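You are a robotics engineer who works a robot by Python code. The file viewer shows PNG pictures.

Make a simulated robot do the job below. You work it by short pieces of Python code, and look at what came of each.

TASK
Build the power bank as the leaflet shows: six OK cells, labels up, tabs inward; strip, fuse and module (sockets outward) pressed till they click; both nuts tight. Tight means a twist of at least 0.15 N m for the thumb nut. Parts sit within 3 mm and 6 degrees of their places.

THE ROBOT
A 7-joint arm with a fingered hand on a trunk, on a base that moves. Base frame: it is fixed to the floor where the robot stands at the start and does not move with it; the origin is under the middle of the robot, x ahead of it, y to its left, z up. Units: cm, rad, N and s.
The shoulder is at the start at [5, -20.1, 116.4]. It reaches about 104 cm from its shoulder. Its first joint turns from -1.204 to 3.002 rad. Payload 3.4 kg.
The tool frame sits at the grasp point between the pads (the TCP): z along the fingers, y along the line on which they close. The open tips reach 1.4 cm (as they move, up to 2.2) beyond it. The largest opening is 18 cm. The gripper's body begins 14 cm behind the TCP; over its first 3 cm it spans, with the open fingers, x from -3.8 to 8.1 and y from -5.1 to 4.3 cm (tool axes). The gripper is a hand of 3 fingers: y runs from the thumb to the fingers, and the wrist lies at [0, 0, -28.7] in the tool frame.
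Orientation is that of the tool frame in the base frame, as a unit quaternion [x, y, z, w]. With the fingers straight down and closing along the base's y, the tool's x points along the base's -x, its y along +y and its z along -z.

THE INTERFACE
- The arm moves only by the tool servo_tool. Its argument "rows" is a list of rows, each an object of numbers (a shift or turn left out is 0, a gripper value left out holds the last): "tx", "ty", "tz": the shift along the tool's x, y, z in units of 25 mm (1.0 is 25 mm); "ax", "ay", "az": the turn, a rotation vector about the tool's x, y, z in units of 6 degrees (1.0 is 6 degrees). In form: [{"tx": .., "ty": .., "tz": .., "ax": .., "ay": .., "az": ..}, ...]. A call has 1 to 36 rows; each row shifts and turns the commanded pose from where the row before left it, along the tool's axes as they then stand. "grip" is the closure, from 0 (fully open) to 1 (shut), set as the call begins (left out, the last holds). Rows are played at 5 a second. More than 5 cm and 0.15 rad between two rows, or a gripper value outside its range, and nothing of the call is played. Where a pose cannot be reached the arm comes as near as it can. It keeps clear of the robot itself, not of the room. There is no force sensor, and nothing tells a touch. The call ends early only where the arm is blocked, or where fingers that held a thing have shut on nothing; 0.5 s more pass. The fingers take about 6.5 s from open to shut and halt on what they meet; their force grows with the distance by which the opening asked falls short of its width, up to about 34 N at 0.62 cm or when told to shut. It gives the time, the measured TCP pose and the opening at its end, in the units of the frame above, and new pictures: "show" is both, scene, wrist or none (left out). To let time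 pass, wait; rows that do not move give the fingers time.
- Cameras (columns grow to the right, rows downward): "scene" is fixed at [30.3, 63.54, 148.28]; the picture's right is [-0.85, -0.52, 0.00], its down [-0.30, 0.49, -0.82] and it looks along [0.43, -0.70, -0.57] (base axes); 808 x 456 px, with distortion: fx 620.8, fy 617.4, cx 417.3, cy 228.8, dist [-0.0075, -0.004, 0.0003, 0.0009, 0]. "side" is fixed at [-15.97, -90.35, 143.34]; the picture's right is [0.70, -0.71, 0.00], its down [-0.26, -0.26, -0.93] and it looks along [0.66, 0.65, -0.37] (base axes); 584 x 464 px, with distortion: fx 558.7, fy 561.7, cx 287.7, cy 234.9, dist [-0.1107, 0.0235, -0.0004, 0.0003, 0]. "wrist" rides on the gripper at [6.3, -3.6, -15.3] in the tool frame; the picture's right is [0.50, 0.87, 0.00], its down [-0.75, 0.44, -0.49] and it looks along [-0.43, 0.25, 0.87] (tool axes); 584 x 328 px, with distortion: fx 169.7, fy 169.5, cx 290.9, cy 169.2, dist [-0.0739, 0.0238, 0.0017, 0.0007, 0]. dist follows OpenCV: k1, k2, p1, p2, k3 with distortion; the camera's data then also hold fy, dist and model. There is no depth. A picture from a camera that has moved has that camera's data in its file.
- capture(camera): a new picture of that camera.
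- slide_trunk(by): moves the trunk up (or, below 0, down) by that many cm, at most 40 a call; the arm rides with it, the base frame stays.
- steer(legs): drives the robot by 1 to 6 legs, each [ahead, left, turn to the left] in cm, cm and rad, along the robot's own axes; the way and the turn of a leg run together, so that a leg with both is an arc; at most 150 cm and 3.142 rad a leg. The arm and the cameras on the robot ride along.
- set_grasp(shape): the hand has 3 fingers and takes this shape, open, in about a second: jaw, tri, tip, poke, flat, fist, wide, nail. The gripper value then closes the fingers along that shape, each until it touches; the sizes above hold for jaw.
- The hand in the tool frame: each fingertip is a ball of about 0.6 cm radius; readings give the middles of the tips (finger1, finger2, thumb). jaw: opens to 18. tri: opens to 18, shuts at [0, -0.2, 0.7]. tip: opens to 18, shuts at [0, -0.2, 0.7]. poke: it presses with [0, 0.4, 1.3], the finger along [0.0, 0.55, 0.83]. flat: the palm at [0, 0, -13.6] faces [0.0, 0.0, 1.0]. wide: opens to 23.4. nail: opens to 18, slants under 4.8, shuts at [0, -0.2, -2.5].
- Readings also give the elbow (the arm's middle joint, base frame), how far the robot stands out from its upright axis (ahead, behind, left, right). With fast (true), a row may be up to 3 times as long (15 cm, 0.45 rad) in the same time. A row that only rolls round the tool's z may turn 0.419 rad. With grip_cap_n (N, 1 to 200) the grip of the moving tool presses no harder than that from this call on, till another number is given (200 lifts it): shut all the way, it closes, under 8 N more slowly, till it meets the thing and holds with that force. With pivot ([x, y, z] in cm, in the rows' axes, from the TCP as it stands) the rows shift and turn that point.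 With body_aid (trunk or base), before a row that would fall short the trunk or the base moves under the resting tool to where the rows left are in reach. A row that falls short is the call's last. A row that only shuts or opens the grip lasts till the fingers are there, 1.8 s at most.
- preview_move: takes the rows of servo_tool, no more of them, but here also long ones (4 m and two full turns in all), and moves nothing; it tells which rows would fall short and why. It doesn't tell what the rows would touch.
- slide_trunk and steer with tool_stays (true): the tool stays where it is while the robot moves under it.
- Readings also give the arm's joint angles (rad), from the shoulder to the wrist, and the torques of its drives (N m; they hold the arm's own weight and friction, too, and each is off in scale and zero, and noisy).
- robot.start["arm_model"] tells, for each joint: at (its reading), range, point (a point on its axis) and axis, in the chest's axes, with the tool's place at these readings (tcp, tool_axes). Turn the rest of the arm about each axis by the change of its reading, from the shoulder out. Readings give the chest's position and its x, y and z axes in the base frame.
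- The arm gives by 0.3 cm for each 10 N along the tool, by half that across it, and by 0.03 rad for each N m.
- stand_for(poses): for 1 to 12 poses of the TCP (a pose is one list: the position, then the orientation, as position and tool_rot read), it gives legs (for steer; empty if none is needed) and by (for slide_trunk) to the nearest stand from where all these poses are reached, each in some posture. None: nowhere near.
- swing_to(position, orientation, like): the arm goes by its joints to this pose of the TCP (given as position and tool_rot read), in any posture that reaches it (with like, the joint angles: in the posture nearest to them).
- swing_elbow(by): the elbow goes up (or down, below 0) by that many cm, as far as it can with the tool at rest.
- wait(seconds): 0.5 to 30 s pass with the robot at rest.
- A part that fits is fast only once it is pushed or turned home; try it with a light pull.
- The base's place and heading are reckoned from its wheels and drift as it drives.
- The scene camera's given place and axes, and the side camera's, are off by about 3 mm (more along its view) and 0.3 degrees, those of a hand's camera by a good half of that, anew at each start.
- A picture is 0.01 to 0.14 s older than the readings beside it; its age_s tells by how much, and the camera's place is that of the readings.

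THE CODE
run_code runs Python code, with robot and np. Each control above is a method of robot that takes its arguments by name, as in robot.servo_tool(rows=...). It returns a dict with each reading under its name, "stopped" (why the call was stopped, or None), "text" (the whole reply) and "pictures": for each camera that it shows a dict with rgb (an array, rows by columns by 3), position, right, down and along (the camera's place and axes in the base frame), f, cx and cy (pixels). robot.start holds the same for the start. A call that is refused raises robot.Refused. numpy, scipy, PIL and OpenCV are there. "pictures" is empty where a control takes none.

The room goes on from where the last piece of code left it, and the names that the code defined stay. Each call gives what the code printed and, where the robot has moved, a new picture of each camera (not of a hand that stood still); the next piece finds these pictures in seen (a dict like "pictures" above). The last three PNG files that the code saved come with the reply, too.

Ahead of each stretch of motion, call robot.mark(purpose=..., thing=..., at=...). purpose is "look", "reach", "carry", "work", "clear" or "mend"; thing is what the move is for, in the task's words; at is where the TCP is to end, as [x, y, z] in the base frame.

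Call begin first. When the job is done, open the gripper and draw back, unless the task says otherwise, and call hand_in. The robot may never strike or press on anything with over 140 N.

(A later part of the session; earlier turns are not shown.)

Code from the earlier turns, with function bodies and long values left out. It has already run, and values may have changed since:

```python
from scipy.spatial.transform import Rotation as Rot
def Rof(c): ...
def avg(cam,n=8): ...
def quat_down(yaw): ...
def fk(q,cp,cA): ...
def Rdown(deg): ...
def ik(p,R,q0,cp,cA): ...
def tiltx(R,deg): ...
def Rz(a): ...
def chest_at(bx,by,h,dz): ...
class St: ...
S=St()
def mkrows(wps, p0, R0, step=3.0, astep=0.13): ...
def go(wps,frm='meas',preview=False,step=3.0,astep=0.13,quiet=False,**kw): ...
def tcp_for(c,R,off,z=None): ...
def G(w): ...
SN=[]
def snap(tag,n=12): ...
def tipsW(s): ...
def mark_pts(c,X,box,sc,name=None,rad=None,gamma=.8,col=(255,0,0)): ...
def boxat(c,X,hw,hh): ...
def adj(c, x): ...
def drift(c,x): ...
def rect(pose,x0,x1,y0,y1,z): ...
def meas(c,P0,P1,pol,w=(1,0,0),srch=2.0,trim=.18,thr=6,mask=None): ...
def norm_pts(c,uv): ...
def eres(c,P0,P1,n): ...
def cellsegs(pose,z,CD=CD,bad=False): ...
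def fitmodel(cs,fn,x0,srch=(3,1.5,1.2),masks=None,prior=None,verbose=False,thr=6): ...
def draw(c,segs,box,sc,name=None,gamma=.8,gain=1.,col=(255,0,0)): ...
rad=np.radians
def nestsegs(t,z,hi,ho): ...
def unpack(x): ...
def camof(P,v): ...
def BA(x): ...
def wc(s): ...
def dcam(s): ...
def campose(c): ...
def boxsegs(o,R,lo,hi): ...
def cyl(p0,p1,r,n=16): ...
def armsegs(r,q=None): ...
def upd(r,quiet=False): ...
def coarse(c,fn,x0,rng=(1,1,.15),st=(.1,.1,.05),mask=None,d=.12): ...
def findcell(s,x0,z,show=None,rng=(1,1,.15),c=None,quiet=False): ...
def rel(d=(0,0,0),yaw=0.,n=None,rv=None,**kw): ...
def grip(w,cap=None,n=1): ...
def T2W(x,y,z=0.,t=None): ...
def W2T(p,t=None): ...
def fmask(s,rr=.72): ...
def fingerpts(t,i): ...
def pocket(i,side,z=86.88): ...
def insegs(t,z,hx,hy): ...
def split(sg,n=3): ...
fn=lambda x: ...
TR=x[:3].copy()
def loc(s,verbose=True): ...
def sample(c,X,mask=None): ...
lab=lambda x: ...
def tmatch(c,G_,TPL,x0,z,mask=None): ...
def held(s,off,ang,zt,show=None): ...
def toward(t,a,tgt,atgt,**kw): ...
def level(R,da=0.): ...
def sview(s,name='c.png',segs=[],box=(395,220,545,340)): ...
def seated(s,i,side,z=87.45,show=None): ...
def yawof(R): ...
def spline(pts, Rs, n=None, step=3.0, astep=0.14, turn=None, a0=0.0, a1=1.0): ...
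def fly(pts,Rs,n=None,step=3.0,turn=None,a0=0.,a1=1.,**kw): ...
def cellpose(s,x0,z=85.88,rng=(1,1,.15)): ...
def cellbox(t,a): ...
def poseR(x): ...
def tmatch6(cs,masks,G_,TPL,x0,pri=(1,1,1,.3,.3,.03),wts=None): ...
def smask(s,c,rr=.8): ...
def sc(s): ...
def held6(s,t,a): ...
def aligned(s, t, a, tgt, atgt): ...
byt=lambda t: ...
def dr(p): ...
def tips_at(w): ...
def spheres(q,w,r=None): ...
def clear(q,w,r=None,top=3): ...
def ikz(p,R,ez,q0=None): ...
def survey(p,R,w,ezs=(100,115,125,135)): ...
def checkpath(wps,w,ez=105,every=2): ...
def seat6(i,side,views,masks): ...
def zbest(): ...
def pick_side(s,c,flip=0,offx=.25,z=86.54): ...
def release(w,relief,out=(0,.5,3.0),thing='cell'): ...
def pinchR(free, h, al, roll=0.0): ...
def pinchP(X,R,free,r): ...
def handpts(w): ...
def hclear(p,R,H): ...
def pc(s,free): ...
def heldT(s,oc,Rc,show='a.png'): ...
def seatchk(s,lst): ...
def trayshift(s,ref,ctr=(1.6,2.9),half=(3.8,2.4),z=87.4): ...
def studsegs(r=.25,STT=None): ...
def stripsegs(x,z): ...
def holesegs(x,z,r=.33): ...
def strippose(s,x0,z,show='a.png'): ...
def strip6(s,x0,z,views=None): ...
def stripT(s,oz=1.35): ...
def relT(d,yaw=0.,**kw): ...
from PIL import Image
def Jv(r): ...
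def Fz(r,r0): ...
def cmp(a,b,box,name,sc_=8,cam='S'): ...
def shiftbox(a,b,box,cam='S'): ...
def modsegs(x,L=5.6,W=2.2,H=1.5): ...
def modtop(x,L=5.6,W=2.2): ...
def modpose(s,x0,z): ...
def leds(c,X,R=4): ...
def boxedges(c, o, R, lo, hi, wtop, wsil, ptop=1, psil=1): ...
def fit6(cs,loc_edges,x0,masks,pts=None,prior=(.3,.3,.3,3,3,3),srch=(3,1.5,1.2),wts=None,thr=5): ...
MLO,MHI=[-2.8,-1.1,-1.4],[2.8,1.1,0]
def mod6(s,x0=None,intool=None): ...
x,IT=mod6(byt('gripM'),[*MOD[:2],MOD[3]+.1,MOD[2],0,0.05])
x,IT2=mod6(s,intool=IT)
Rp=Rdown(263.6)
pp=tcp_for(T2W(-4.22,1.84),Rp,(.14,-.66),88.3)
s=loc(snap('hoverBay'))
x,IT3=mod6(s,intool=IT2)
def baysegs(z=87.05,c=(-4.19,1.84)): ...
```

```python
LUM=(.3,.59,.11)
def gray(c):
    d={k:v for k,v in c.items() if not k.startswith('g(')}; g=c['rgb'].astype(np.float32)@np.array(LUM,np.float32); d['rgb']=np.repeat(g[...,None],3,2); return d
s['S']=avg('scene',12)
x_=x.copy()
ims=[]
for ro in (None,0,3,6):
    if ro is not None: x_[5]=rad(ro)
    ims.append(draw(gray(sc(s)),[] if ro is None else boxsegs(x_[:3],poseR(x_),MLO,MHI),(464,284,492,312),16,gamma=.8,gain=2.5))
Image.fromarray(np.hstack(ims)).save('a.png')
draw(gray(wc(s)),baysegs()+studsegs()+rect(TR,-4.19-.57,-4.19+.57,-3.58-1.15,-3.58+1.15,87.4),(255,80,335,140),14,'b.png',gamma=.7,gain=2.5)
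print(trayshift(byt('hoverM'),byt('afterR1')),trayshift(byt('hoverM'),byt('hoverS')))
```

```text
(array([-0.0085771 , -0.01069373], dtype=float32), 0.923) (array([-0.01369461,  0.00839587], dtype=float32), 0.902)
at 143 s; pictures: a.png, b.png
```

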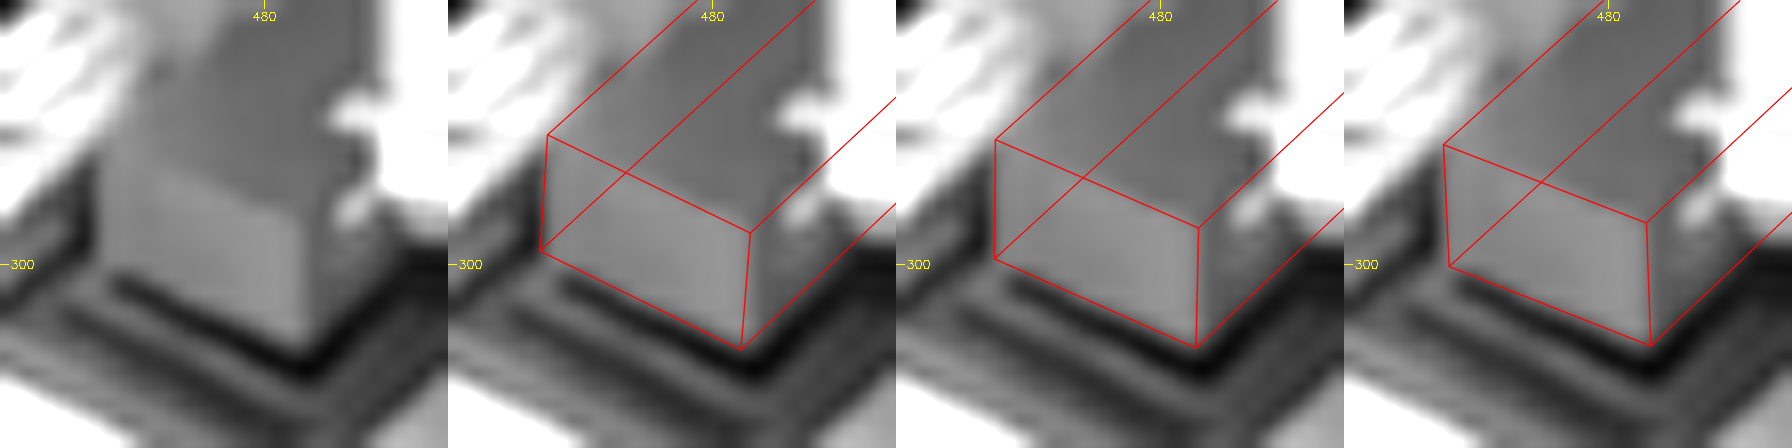

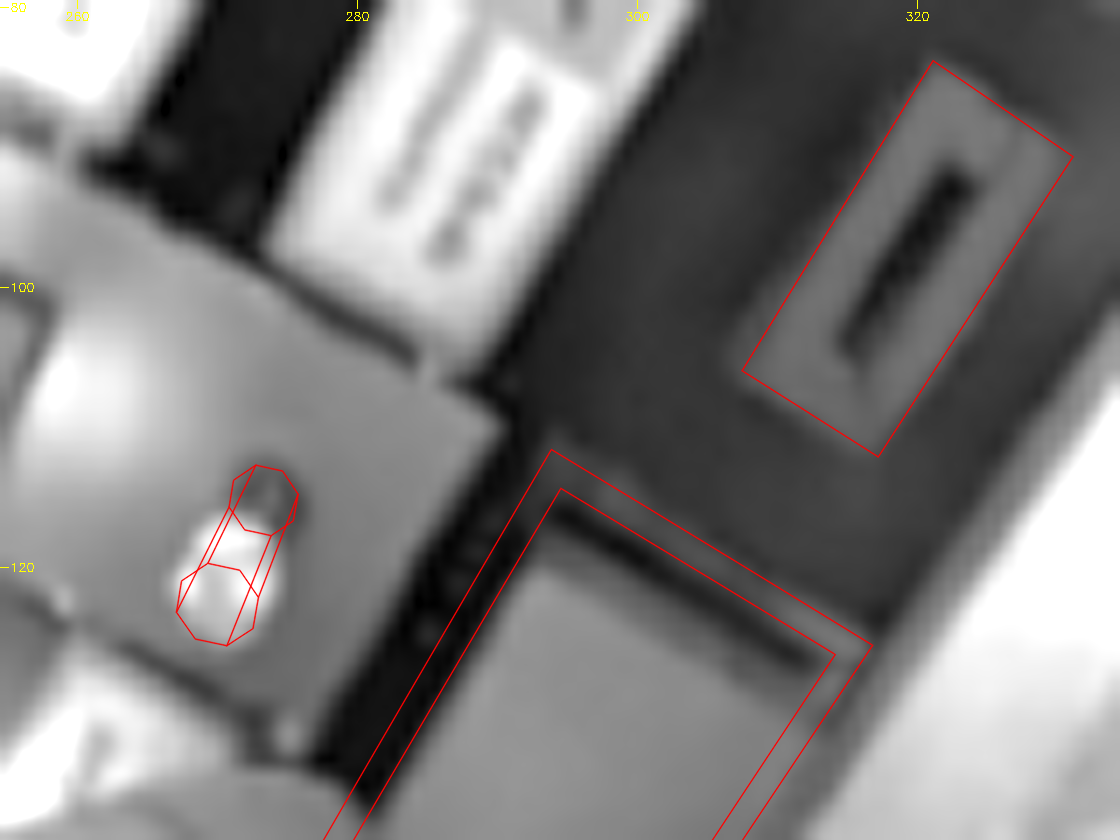

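```python
x_=x.copy(); x_[5]=rad(3.5)
b=x_[:3]+poseR(x_)@[0,0,-1.4]; print(W2T(b))
Rr=Rz(rad(-.5))@Rot.from_rotvec(poseR(x_)[:,0]*rad(-3)).as_matrix()
d=T2W(-4.19,1.84,87.22)-Rr@(b-s['p'])-s['p']; print(d)
go([(S.p+d,Rr@S.R,.25)])
s=loc(snap('preBay')); s['S']=avg('scene',10); x,IT4=mod6(s,intool=IT3)
x_=x.copy(); ims=[]
for ro in (None,0,3):
    if ro is not None: x_[5]=rad(ro)
    ims.append(draw(gray(sc(s)),[] if ro is None else boxsegs(x_[:3],poseR(x_),MLO,MHI)+baysegs(),(464,284,496,316),16,gamma=.8,gain=2.5))
Image.fromarray(np.hstack(ims)).save('b.png'); x_[5]=0
draw(gray(wc(s)),baysegs()+boxsegs(x_[:3],poseR(x_),MLO,MHI),(255,105,325,180),14,'c.png',gamma=.7,gain=2.5)
```

```text
[-4.0942152   1.95847192 87.56360573]
[-0.19396529 -0.09133398 -0.37544754]
t 143.7 p [58.64 -1.88 89.07] read-p [0.01 0.01 0.01] fk-p [-0.45  0.1   0.24] yaw 263.2 z [ 0.052 -0.009 -0.999] w 2.54 stopped None
   tips [[0.54, 0.9, 0.34], [-0.52, 0.93, 0.4], [-0.04, -2.1, 0.69]] 
   q [-0.831, 1.047, 1.222, 2.395, -1.679, 1.929, 1.171] tau [1.0, 9.48, 7.18, 1.25, 0.55, -0.2, -0.01]
    {"joints allow a turn about the tool's z of": [1.745, -4.014]}
   rows 2 err [ 0.05 -0.1   0.19] [0.   0.04 0.  ]
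nest off [-0.05   0.009  0.002  0.079] tcp in tray [-4.84  1.98 88.99]
   n [89, 25] med 0.19
module [59.34 -2.12 88.75] [83.4 -0.3  2.7] in tool [ 0.16 -0.66  0.28] | tray [-4.17, 1.82, 88.75] 90.2
at 144 s; pictures: scene, wrist, side, a.png, b.png, c.png
```

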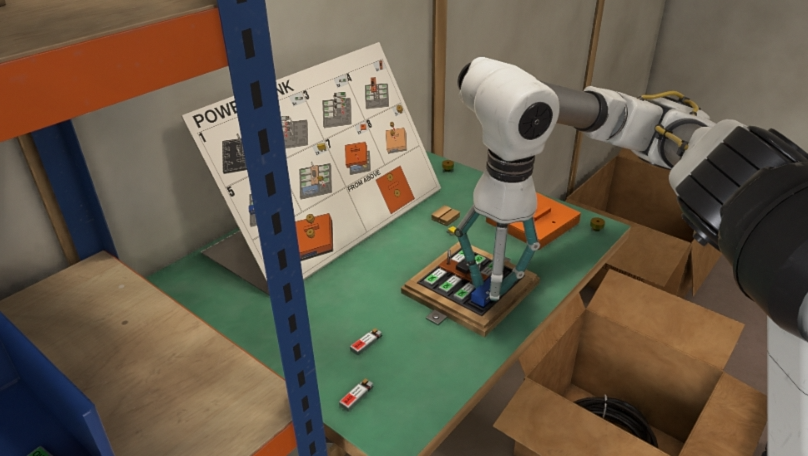

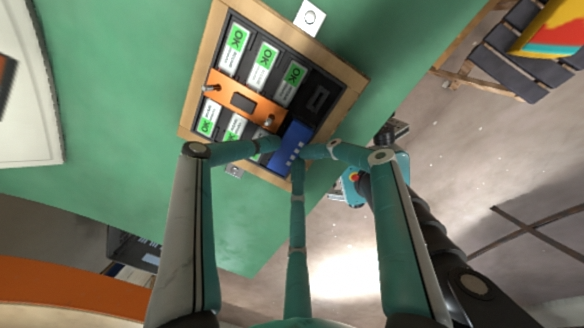

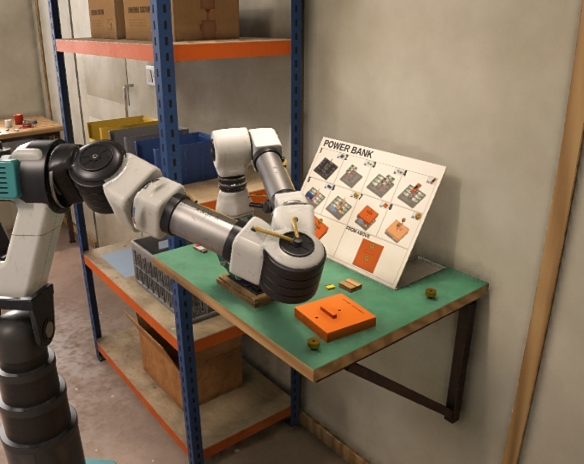

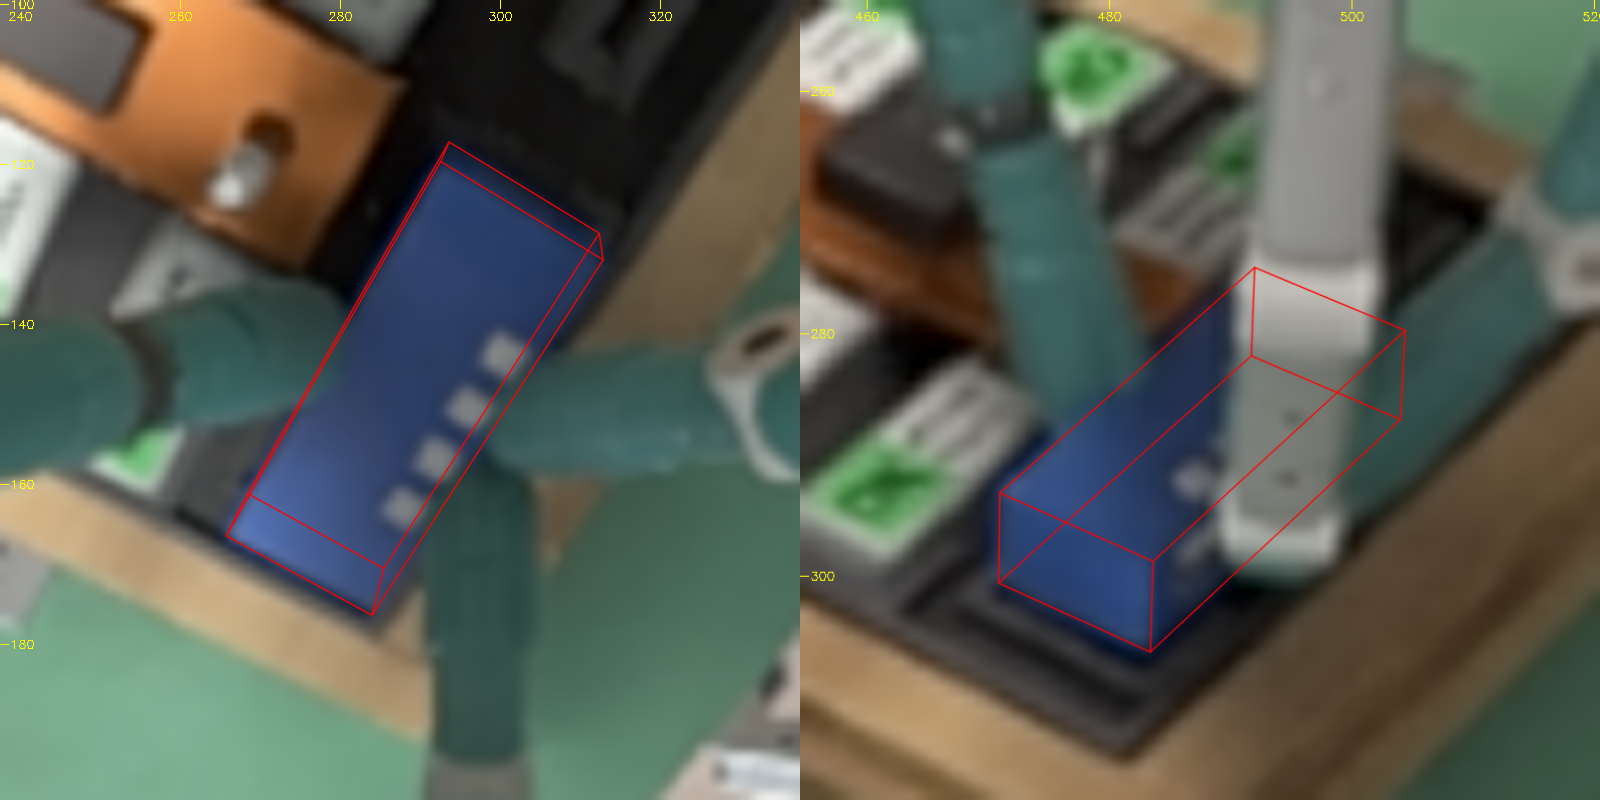

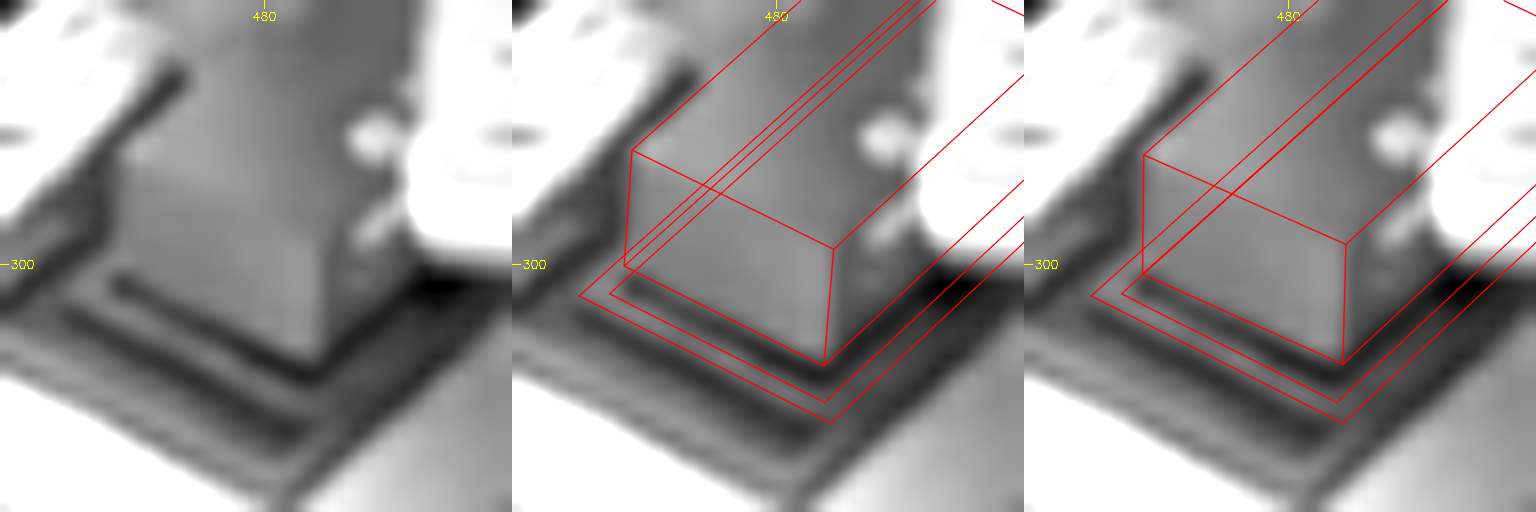

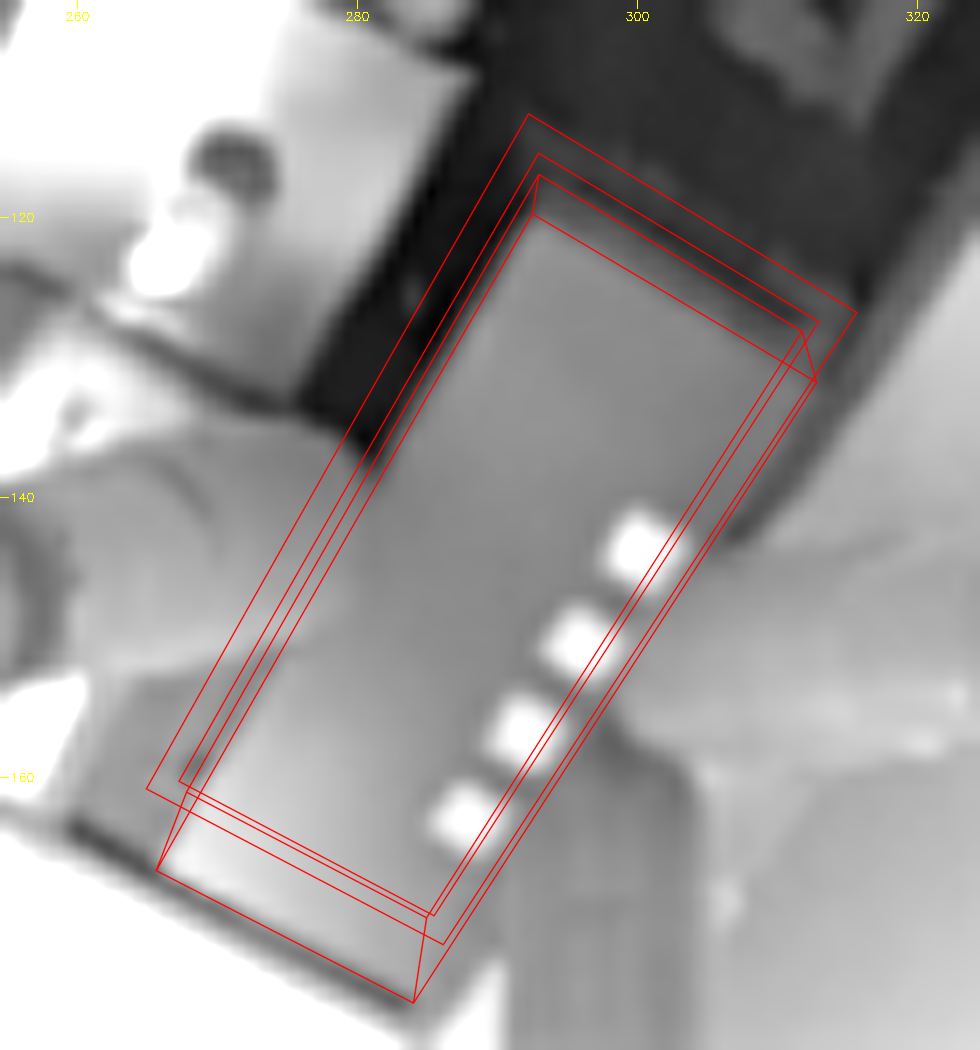

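```python
r0=S.r; z0=zbest()
r=relT((0,0,-.85),n=4); print('Fz',Fz(r,r0),'dz',zbest()-z0)
def modview(s,x):
    x_=x.copy(); ims=[]
    ims.append(draw(gray(sc(s)),[],(458,278,496,316),16,gamma=.8,gain=2.5))
    ims.append(draw(gray(sc(s)),boxsegs(T2W(-4.19,1.84,88.),Rz(TR[2]+np.pi/2),[-2.8,-1.1,-.95],MHI),(458,278,496,316),16,gamma=.8,gain=2.5))
    Image.fromarray(np.hstack(ims)).save('b.png')
s=loc(snap('inBay')); s['S']=avg('scene',10); x,IT5=mod6(s,intool=IT4); modview(s,x)
```

```text
t 144.9 p [58.51 -1.94 88.3 ] read-p [0.03 0.15 0.05] fk-p [-0.32  0.18  0.33] yaw 263.3 z [ 0.055 -0.01  -0.998] w 2.54 stopped None
   tips [[0.6, 0.79, 0.37], [-0.62, 0.84, 0.44], [-0.04, -2.1, 0.69]] 
   q [-0.834, 1.035, 1.206, 2.402, -1.702, 1.915, 1.164] tau [-0.47, 8.5, 5.18, 1.91, 0.91, 0.08, 0.01]
    {"joints allow a turn about the tool's z of": [1.745, -4.189]}
   rows 4 err [-0.14 -0.06  0.08] [-0.04 -0.18  0.05]
Fz 7.870147255679019 dz -0.750627451898211
nest off [-0.15  -0.046  0.002  0.009] tcp in tray [-4.87  1.97 88.29]
   n [90, 23] med 0.1
module [59.33 -2.18 88.25] [83.4  0.3  2.9] in tool [ 0.21 -0.7   0.07] | tray [-4.17, 1.76, 88.25] 90.2
at 145 s; pictures: scene, wrist, side, a.png, b.png
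```

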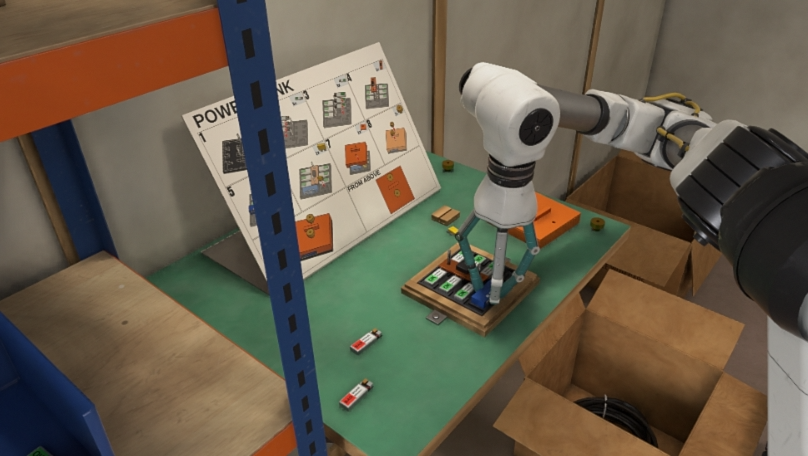

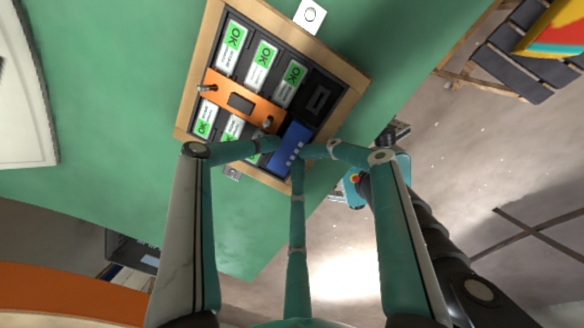

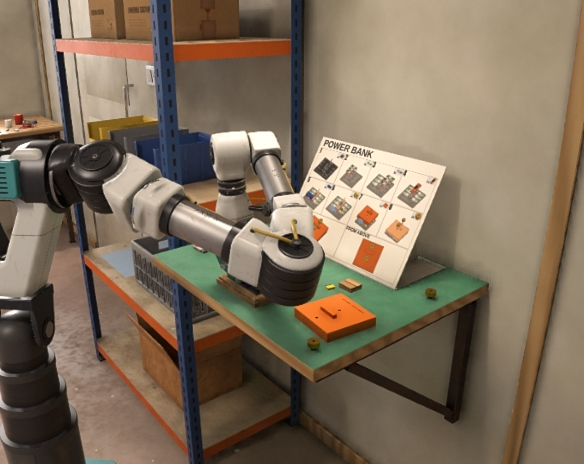

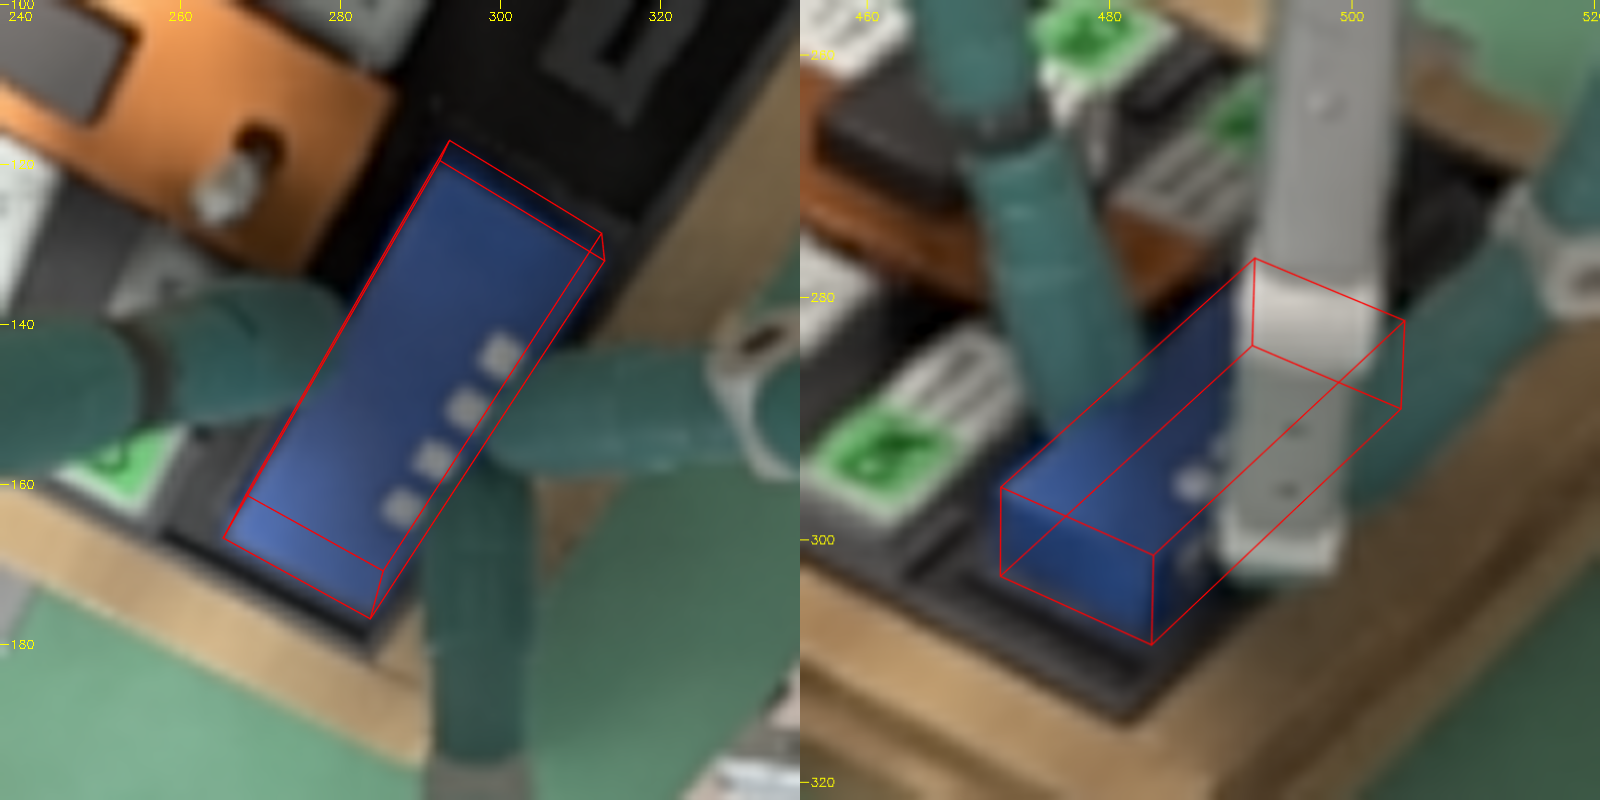

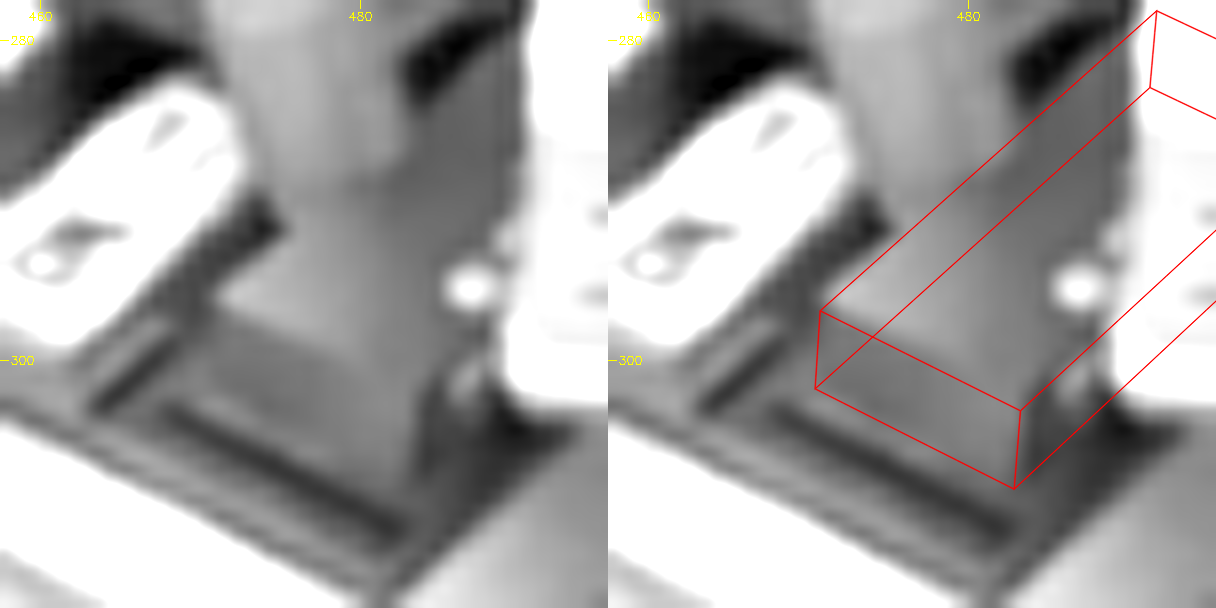

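```python
robot.mark(purpose='work',thing='module',at=[58.5,-1.9,88.1])
r=relT((0,0,-.5),n=3,grip=1.,grip_cap_n=18); print('Fz',Fz(r,r0),'dz',zbest()-z0)
s=loc(snap('modPress')); s['S']=avg('scene',10); x,IT6=mod6(s,intool=IT5); modview(s,x)
cmp(byt('inBay'),s,(450,275,505,320),'c.png',10)
for n,bx in dict(modend=(469,293,484,304),led=(484,293,489,298),cellL1=(452,287,467,300),cellL3=(424,272,440,285)).items(): print(n,shiftbox(byt('inBay'),s,bx).round(2))
```

```text
t 145.7 p [58.54 -1.84 88.24] read-p [ 0.01  0.03 -0.03] fk-p [-0.37  0.09  0.27] yaw 263.2 z [ 0.055 -0.009 -0.998] w 2.67 stopped None
   tips [[0.52, 0.82, 0.3], [-0.39, 0.89, 0.29], [-0.08, -2.16, 0.59]] 
   q [-0.834, 1.031, 1.201, 2.4, -1.707, 1.911, 1.159] tau [-1.84, 7.31, 3.33, 2.02, 0.46, 0.18, -0.07]
    {"joints allow a turn about the tool's z of": [1.745, -4.014]}
   rows 3 err [0.03 0.1  0.45] [ 0.06 -0.01 -0.08]
Fz 15.500852882476513 dz -0.8472220404575381
nest off [-0.106  0.04   0.     0.081] tcp in tray [-4.89  1.97 88.16]
   n [89, 23] med 0.11
module [59.33 -2.18 88.27] [83.5  0.7  2.9] in tool [ 0.21 -0.73 -0.06] | tray [-4.17, 1.76, 88.27] 90.3
modend [-0.05  0.05]
led [-0.08  0.02]
cellL1 [ 0.02 -0.04]
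cellL3 [0.01 0.02]
at 146 s; pictures: scene, wrist, side, a.png, b.png, c.png
```

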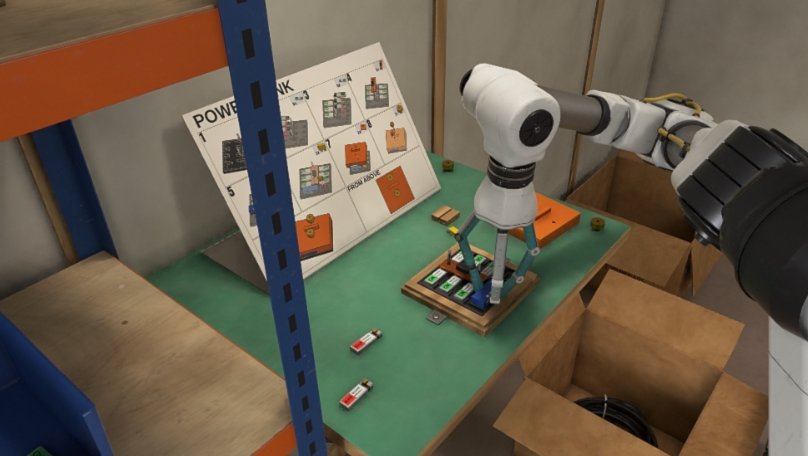

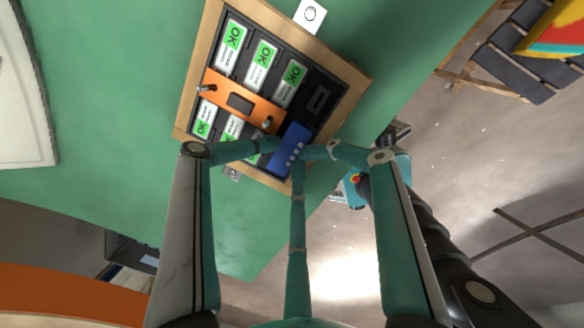

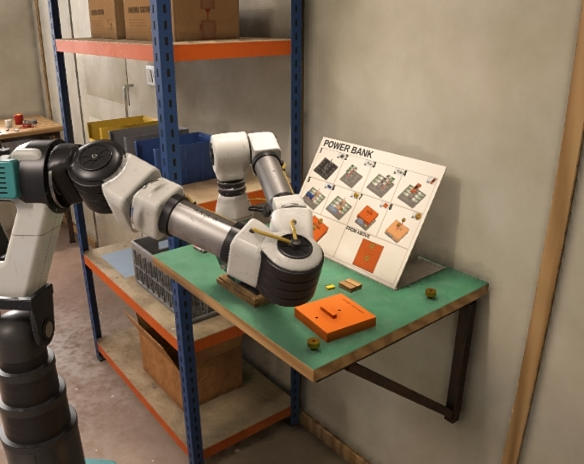

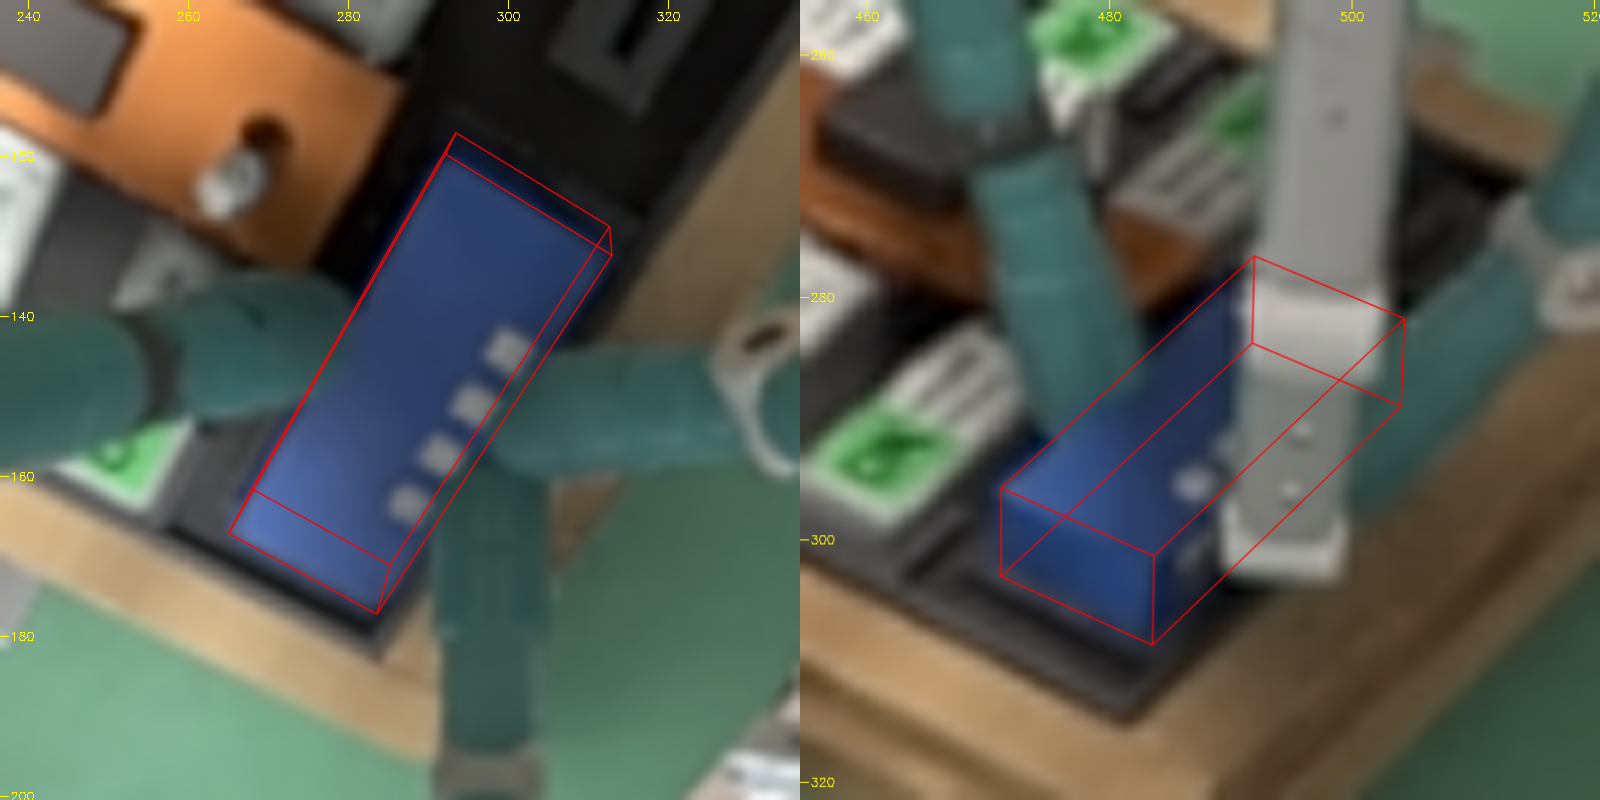

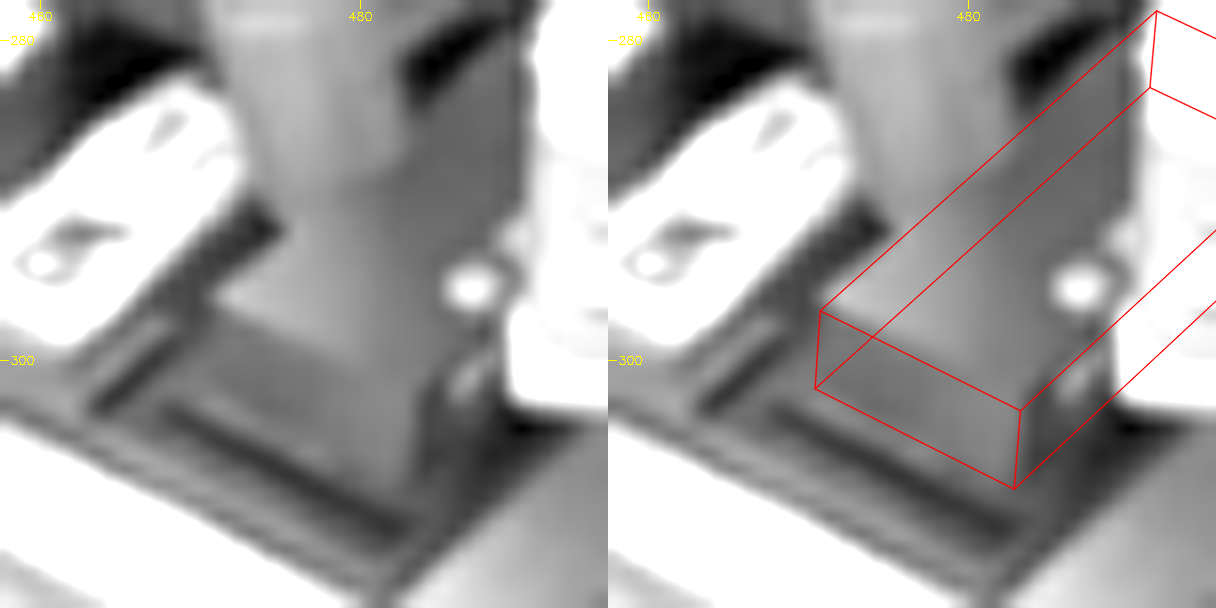

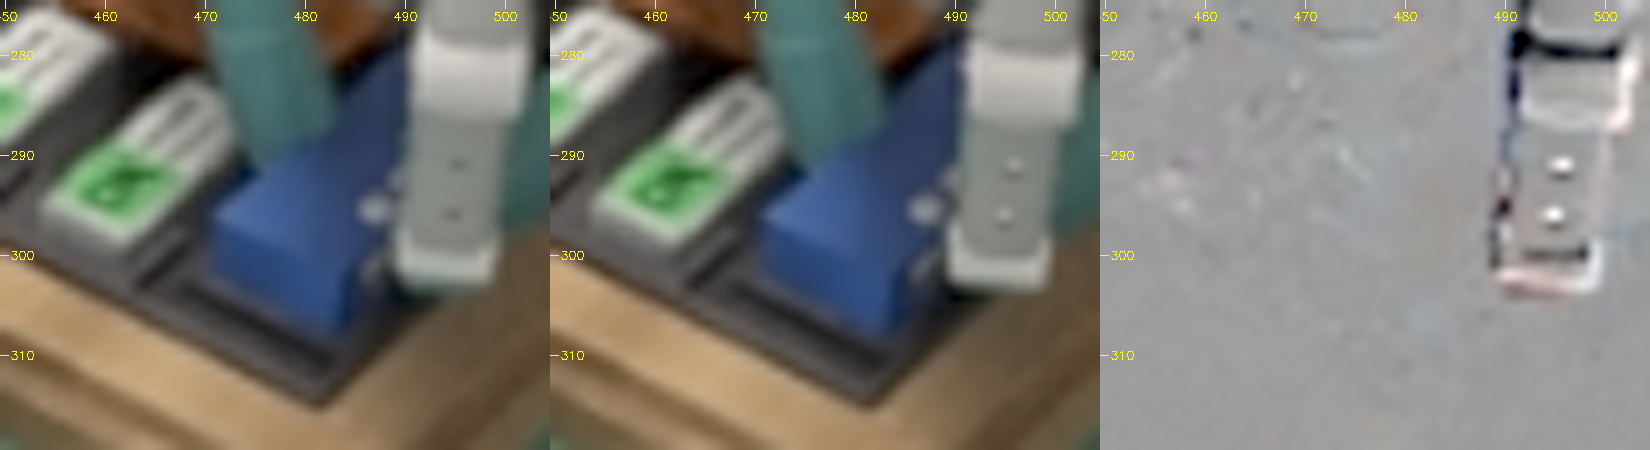

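```python
r=relT((0,0,-.35),n=2); print('Fz',Fz(r,r0),'dz',zbest()-z0)
a=snap('modPress2',4); a['S']=avg('scene',8)
r=relT((0,0,1.45),n=3,grip_cap_n=9); print('Fz',Fz(r,r0),'dz',zbest()-z0)
s=loc(snap('modPull')); s['S']=avg('scene',8)
cmp(a,s,(420,255,525,320),'c.png',6)
BX=dict(modend=(469,293,484,304),led=(484,293,489,298),cellL1=(452,287,467,300),cellL3=(424,272,440,285),traycorner=(470,306,490,316))
for n,bx in BX.items(): print(n,shiftbox(byt('inBay'),a,bx).round(2),shiftbox(a,s,bx).round(2))
```

```text
t 146.5 p [58.56 -1.93 88.15] read-p [-0.06  0.12  0.01] fk-p [-0.44  0.18  0.23] yaw 263.3 z [ 0.059 -0.01  -0.998] w 2.77 stopped None
   tips [[0.48, 0.72, 0.35], [-0.39, 0.7, 0.33], [0.03, -2.17, 0.63]] 
   q [-0.836, 1.028, 1.199, 2.4, -1.71, 1.908, 1.157] tau [-3.22, 6.92, 0.95, 1.57, 0.23, -0.06, -0.02]
    {"joints allow a turn about the tool's z of": [1.745, -4.014]}
   rows 2 err [ 0.02 -0.08  0.26] [-0.03 -0.17  0.12]
Fz 23.516649765786095 dz -0.9170205125197128
t 147.7 p [58.59 -1.84 88.68] read-p [ 0.06 -0.04  0.02] fk-p [-0.32  0.02  0.28] yaw 263.3 z [ 0.051 -0.011 -0.999] w 2.61 stopped None
   tips [[0.59, 0.81, 0.42], [-0.5, 0.7, 0.42], [-0.06, -2.17, 0.68]] 
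   q [-0.826, 1.04, 1.213, 2.398, -1.688, 1.93, 1.168] tau [1.94, 10.57, 7.11, 1.87, 1.18, 0.01, 0.03]
    {"joints allow a turn about the tool's z of": [1.745, -4.014]}
   rows 3 err [ 0.03  0.08 -0.92] [-0.07  0.42 -0.04]
Fz -2.7585096368157735 dz -0.383440446221627
nest off [-0.127  0.104  0.003  0.063] tcp in tray [-4.8   1.93 88.62]
modend [-0.01  0.03] [ 0.14 -2.02]
led [-0.09  0.01] [3.91 1.29]
cellL1 [ 0.01 -0.03] [-0.1  -1.75]
cellL3 [-0.    0.03] [-0.07 -0.59]
traycorner [0.03 0.05] [0.11 0.11]
at 148 s; pictures: scene, wrist, side, c.png
```

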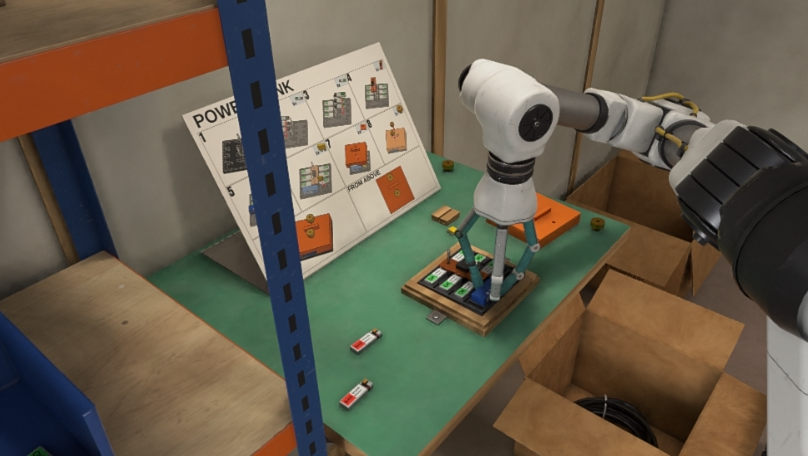

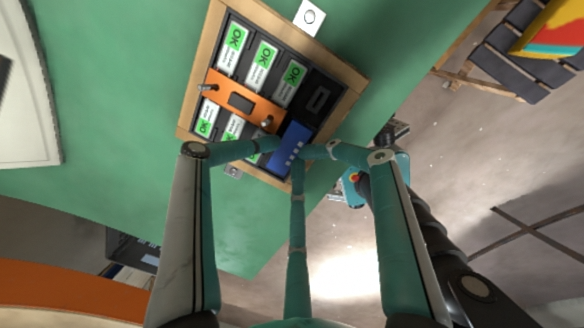

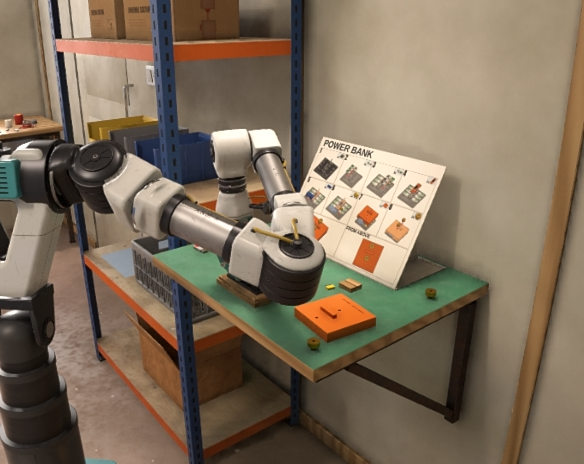

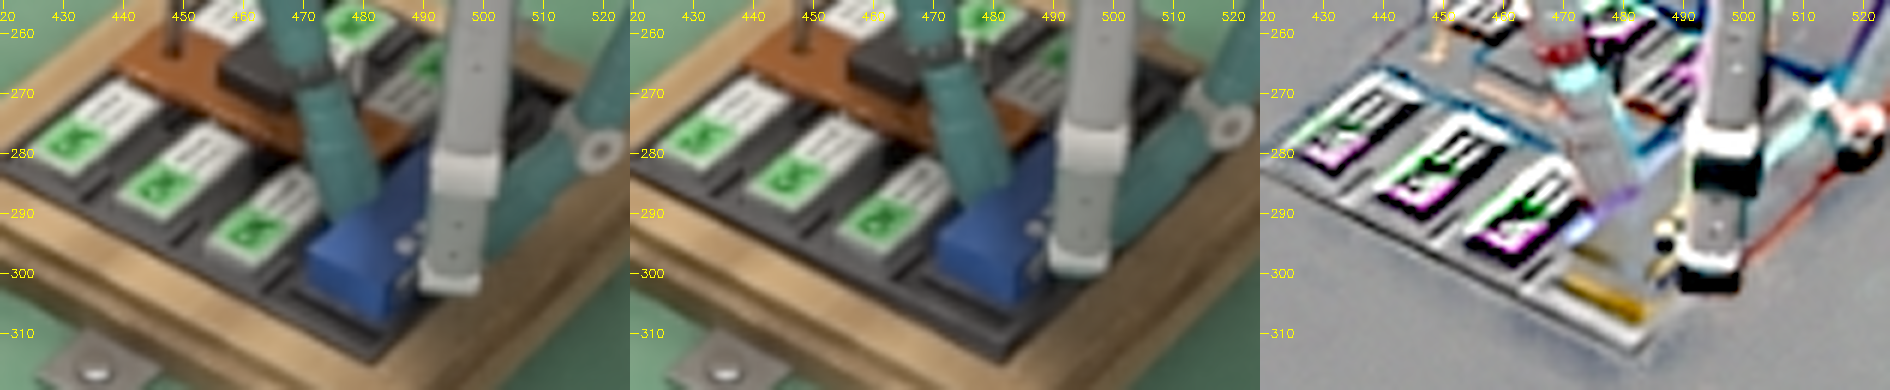

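```python
r=relT((0,0,-.5),n=2); print('Fz',Fz(r,r0),'dz',zbest()-z0)
s=loc(snap('modDown')); s['S']=avg('scene',8)
for n,bx in BX.items(): print(n,shiftbox(a,s,bx).round(2))
cmp(a,s,(420,255,525,320),'c.png',6)
t0,t1=byt('hoverE')['r']['time_s'],byt('hoverD')['r']['time_s']
tg={x['r']['time_s']:x['tag'] for x in SN}
for e in S.log:
    if t0<=e['time_s']<=t1: print(e['time_s'],tg.get(e['time_s']),e['position'],e['Rc'][:,2].round(2),e['grip_width'],e['fingertips'],e['stopped'])
```

```text
t 148.4 p [58.52 -1.86 88.29] read-p [0.05 0.09 0.04] fk-p [-0.2   0.1   0.31] yaw 263.3 z [ 0.051 -0.009 -0.999] w 2.57 stopped None
   tips [[0.59, 0.81, 0.42], [-0.5, 0.7, 0.42], [-0.06, -2.17, 0.68]] 
   q [-0.827, 1.035, 1.203, 2.4, -1.7, 1.92, 1.164] tau [0.68, 9.66, 6.55, 1.46, 0.75, -0.18, 0.03]
    {"joints allow a turn about the tool's z of": [1.745, -4.189]}
   rows 2 err [-0.07 -0.02  0.11] [0.09 0.03 0.03]
Fz 1.6733631199668457 dz -0.7627849724131721
nest off [-0.12   0.071  0.002 -0.023] tcp in tray [-4.89  1.93 88.32]
modend [ 0.12 -0.15]
led [ 0.22 -0.48]
cellL1 [ 0.14 -0.19]
cellL3 [ 0.21 -0.27]
traycorner [-0.04 -0.05]
44.4 hoverE [92.56, 19.51, 87.74] [-0.01 -0.01 -1.  ] 3.88 [[2.16, 1.29, 0.68], [-2.31, 1.28, 0.71], [-0.04, -2.54, 0.7]] None
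45.4 at [92.9, 18.94, 86.5] [ 0. -0. -1.] 3.88 [[2.16, 1.29, 0.68], [-2.31, 1.28, 0.71], [-0.04, -2.54, 0.7]] None
48.0 gripE [92.85, 19.03, 86.61] [ 0. -0. -1.] 1.83 [[0.5, 0.39, 0.6], [-0.57, 0.48, 0.45], [-0.07, -1.91, 0.73]] None
51.9 hoverL3 [67.46, -1.42, 89.34] [ 0.  0. -1.] 1.83 [[0.42, 0.54, 0.61], [-0.7, 0.47, 0.59], [0.04, -2.03, 0.73]] None
53.9 preL3 [67.14, -1.85, 88.72] [ 0.  0. -1.] 1.83 [[0.42, 0.54, 0.61], [-0.7, 0.47, 0.59], [0.04, -2.03, 0.73]] None
54.7 inL3 [67.02, -1.9, 88.45] [ 0.  0. -1.] 1.89 [[0.42, 0.54, 0.61], [-0.7, 0.47, 0.59], [0.04, -2.03, 0.73]] None
55.2 None [67.03, -1.89, 88.46] [ 0.  0. -1.] 1.86 [[0.42, 0.54, 0.61], [-0.84, 0.37, 0.59], [0.04, -2.03, 0.73]] None
58.0 afterL3 [67.1, -1.41, 91.47] [ 0.  0. -1.] 2.54 [[1.59, 0.89, 0.69], [-1.64, 0.94, 0.69], [0.02, -1.82, 0.68]] None
63.2 hoverF [103.16, 18.34, 88.47] [ 0.49 -0.09 -0.86] 3.71 [[2.1, 1.19, 0.72], [-2.17, 1.18, 0.72], [0.0, -2.41, 0.67]] None
64.3 atF [103.48, 17.85, 87.06] [ 0.5  -0.09 -0.86] 3.71 [[2.1, 1.19, 0.72], [-2.17, 1.18, 0.72], [0.0, -2.41, 0.67]] None
66.2 gripF [103.23, 17.66, 86.75] [ 0.5  -0.09 -0.86] 1.73 [[0.36, 0.28, 0.31], [-1.08, 0.9, 0.67], [-0.01, -1.35, 0.67]] None
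69.4 dragF [89.36, 20.15, 86.67] [ 0.5  -0.09 -0.86] 1.79 [[0.7, 0.36, 0.51], [-1.28, 0.85, 0.77], [0.0, -1.4, 0.74]] None
72.6 hoverR2 [72.42, -0.36, 94.55] [ 0.44  0.26 -0.86] 1.12 [[1.0, 0.6, 0.72], [-0.98, 0.64, 0.64], [0.0, -1.18, 0.69]] stopped in row 13: the held thing left the tool; the commanded pose is now the measured one
75.0 hoverD [79.72, 13.57, 87.76] [-0. -0. -1.] 3.81 [[2.22, 1.27, 0.72], [-2.23, 1.26, 0.73], [0.03, -2.53, 0.71]] None
at 148 s; pictures: scene, wrist, side, c.png
```

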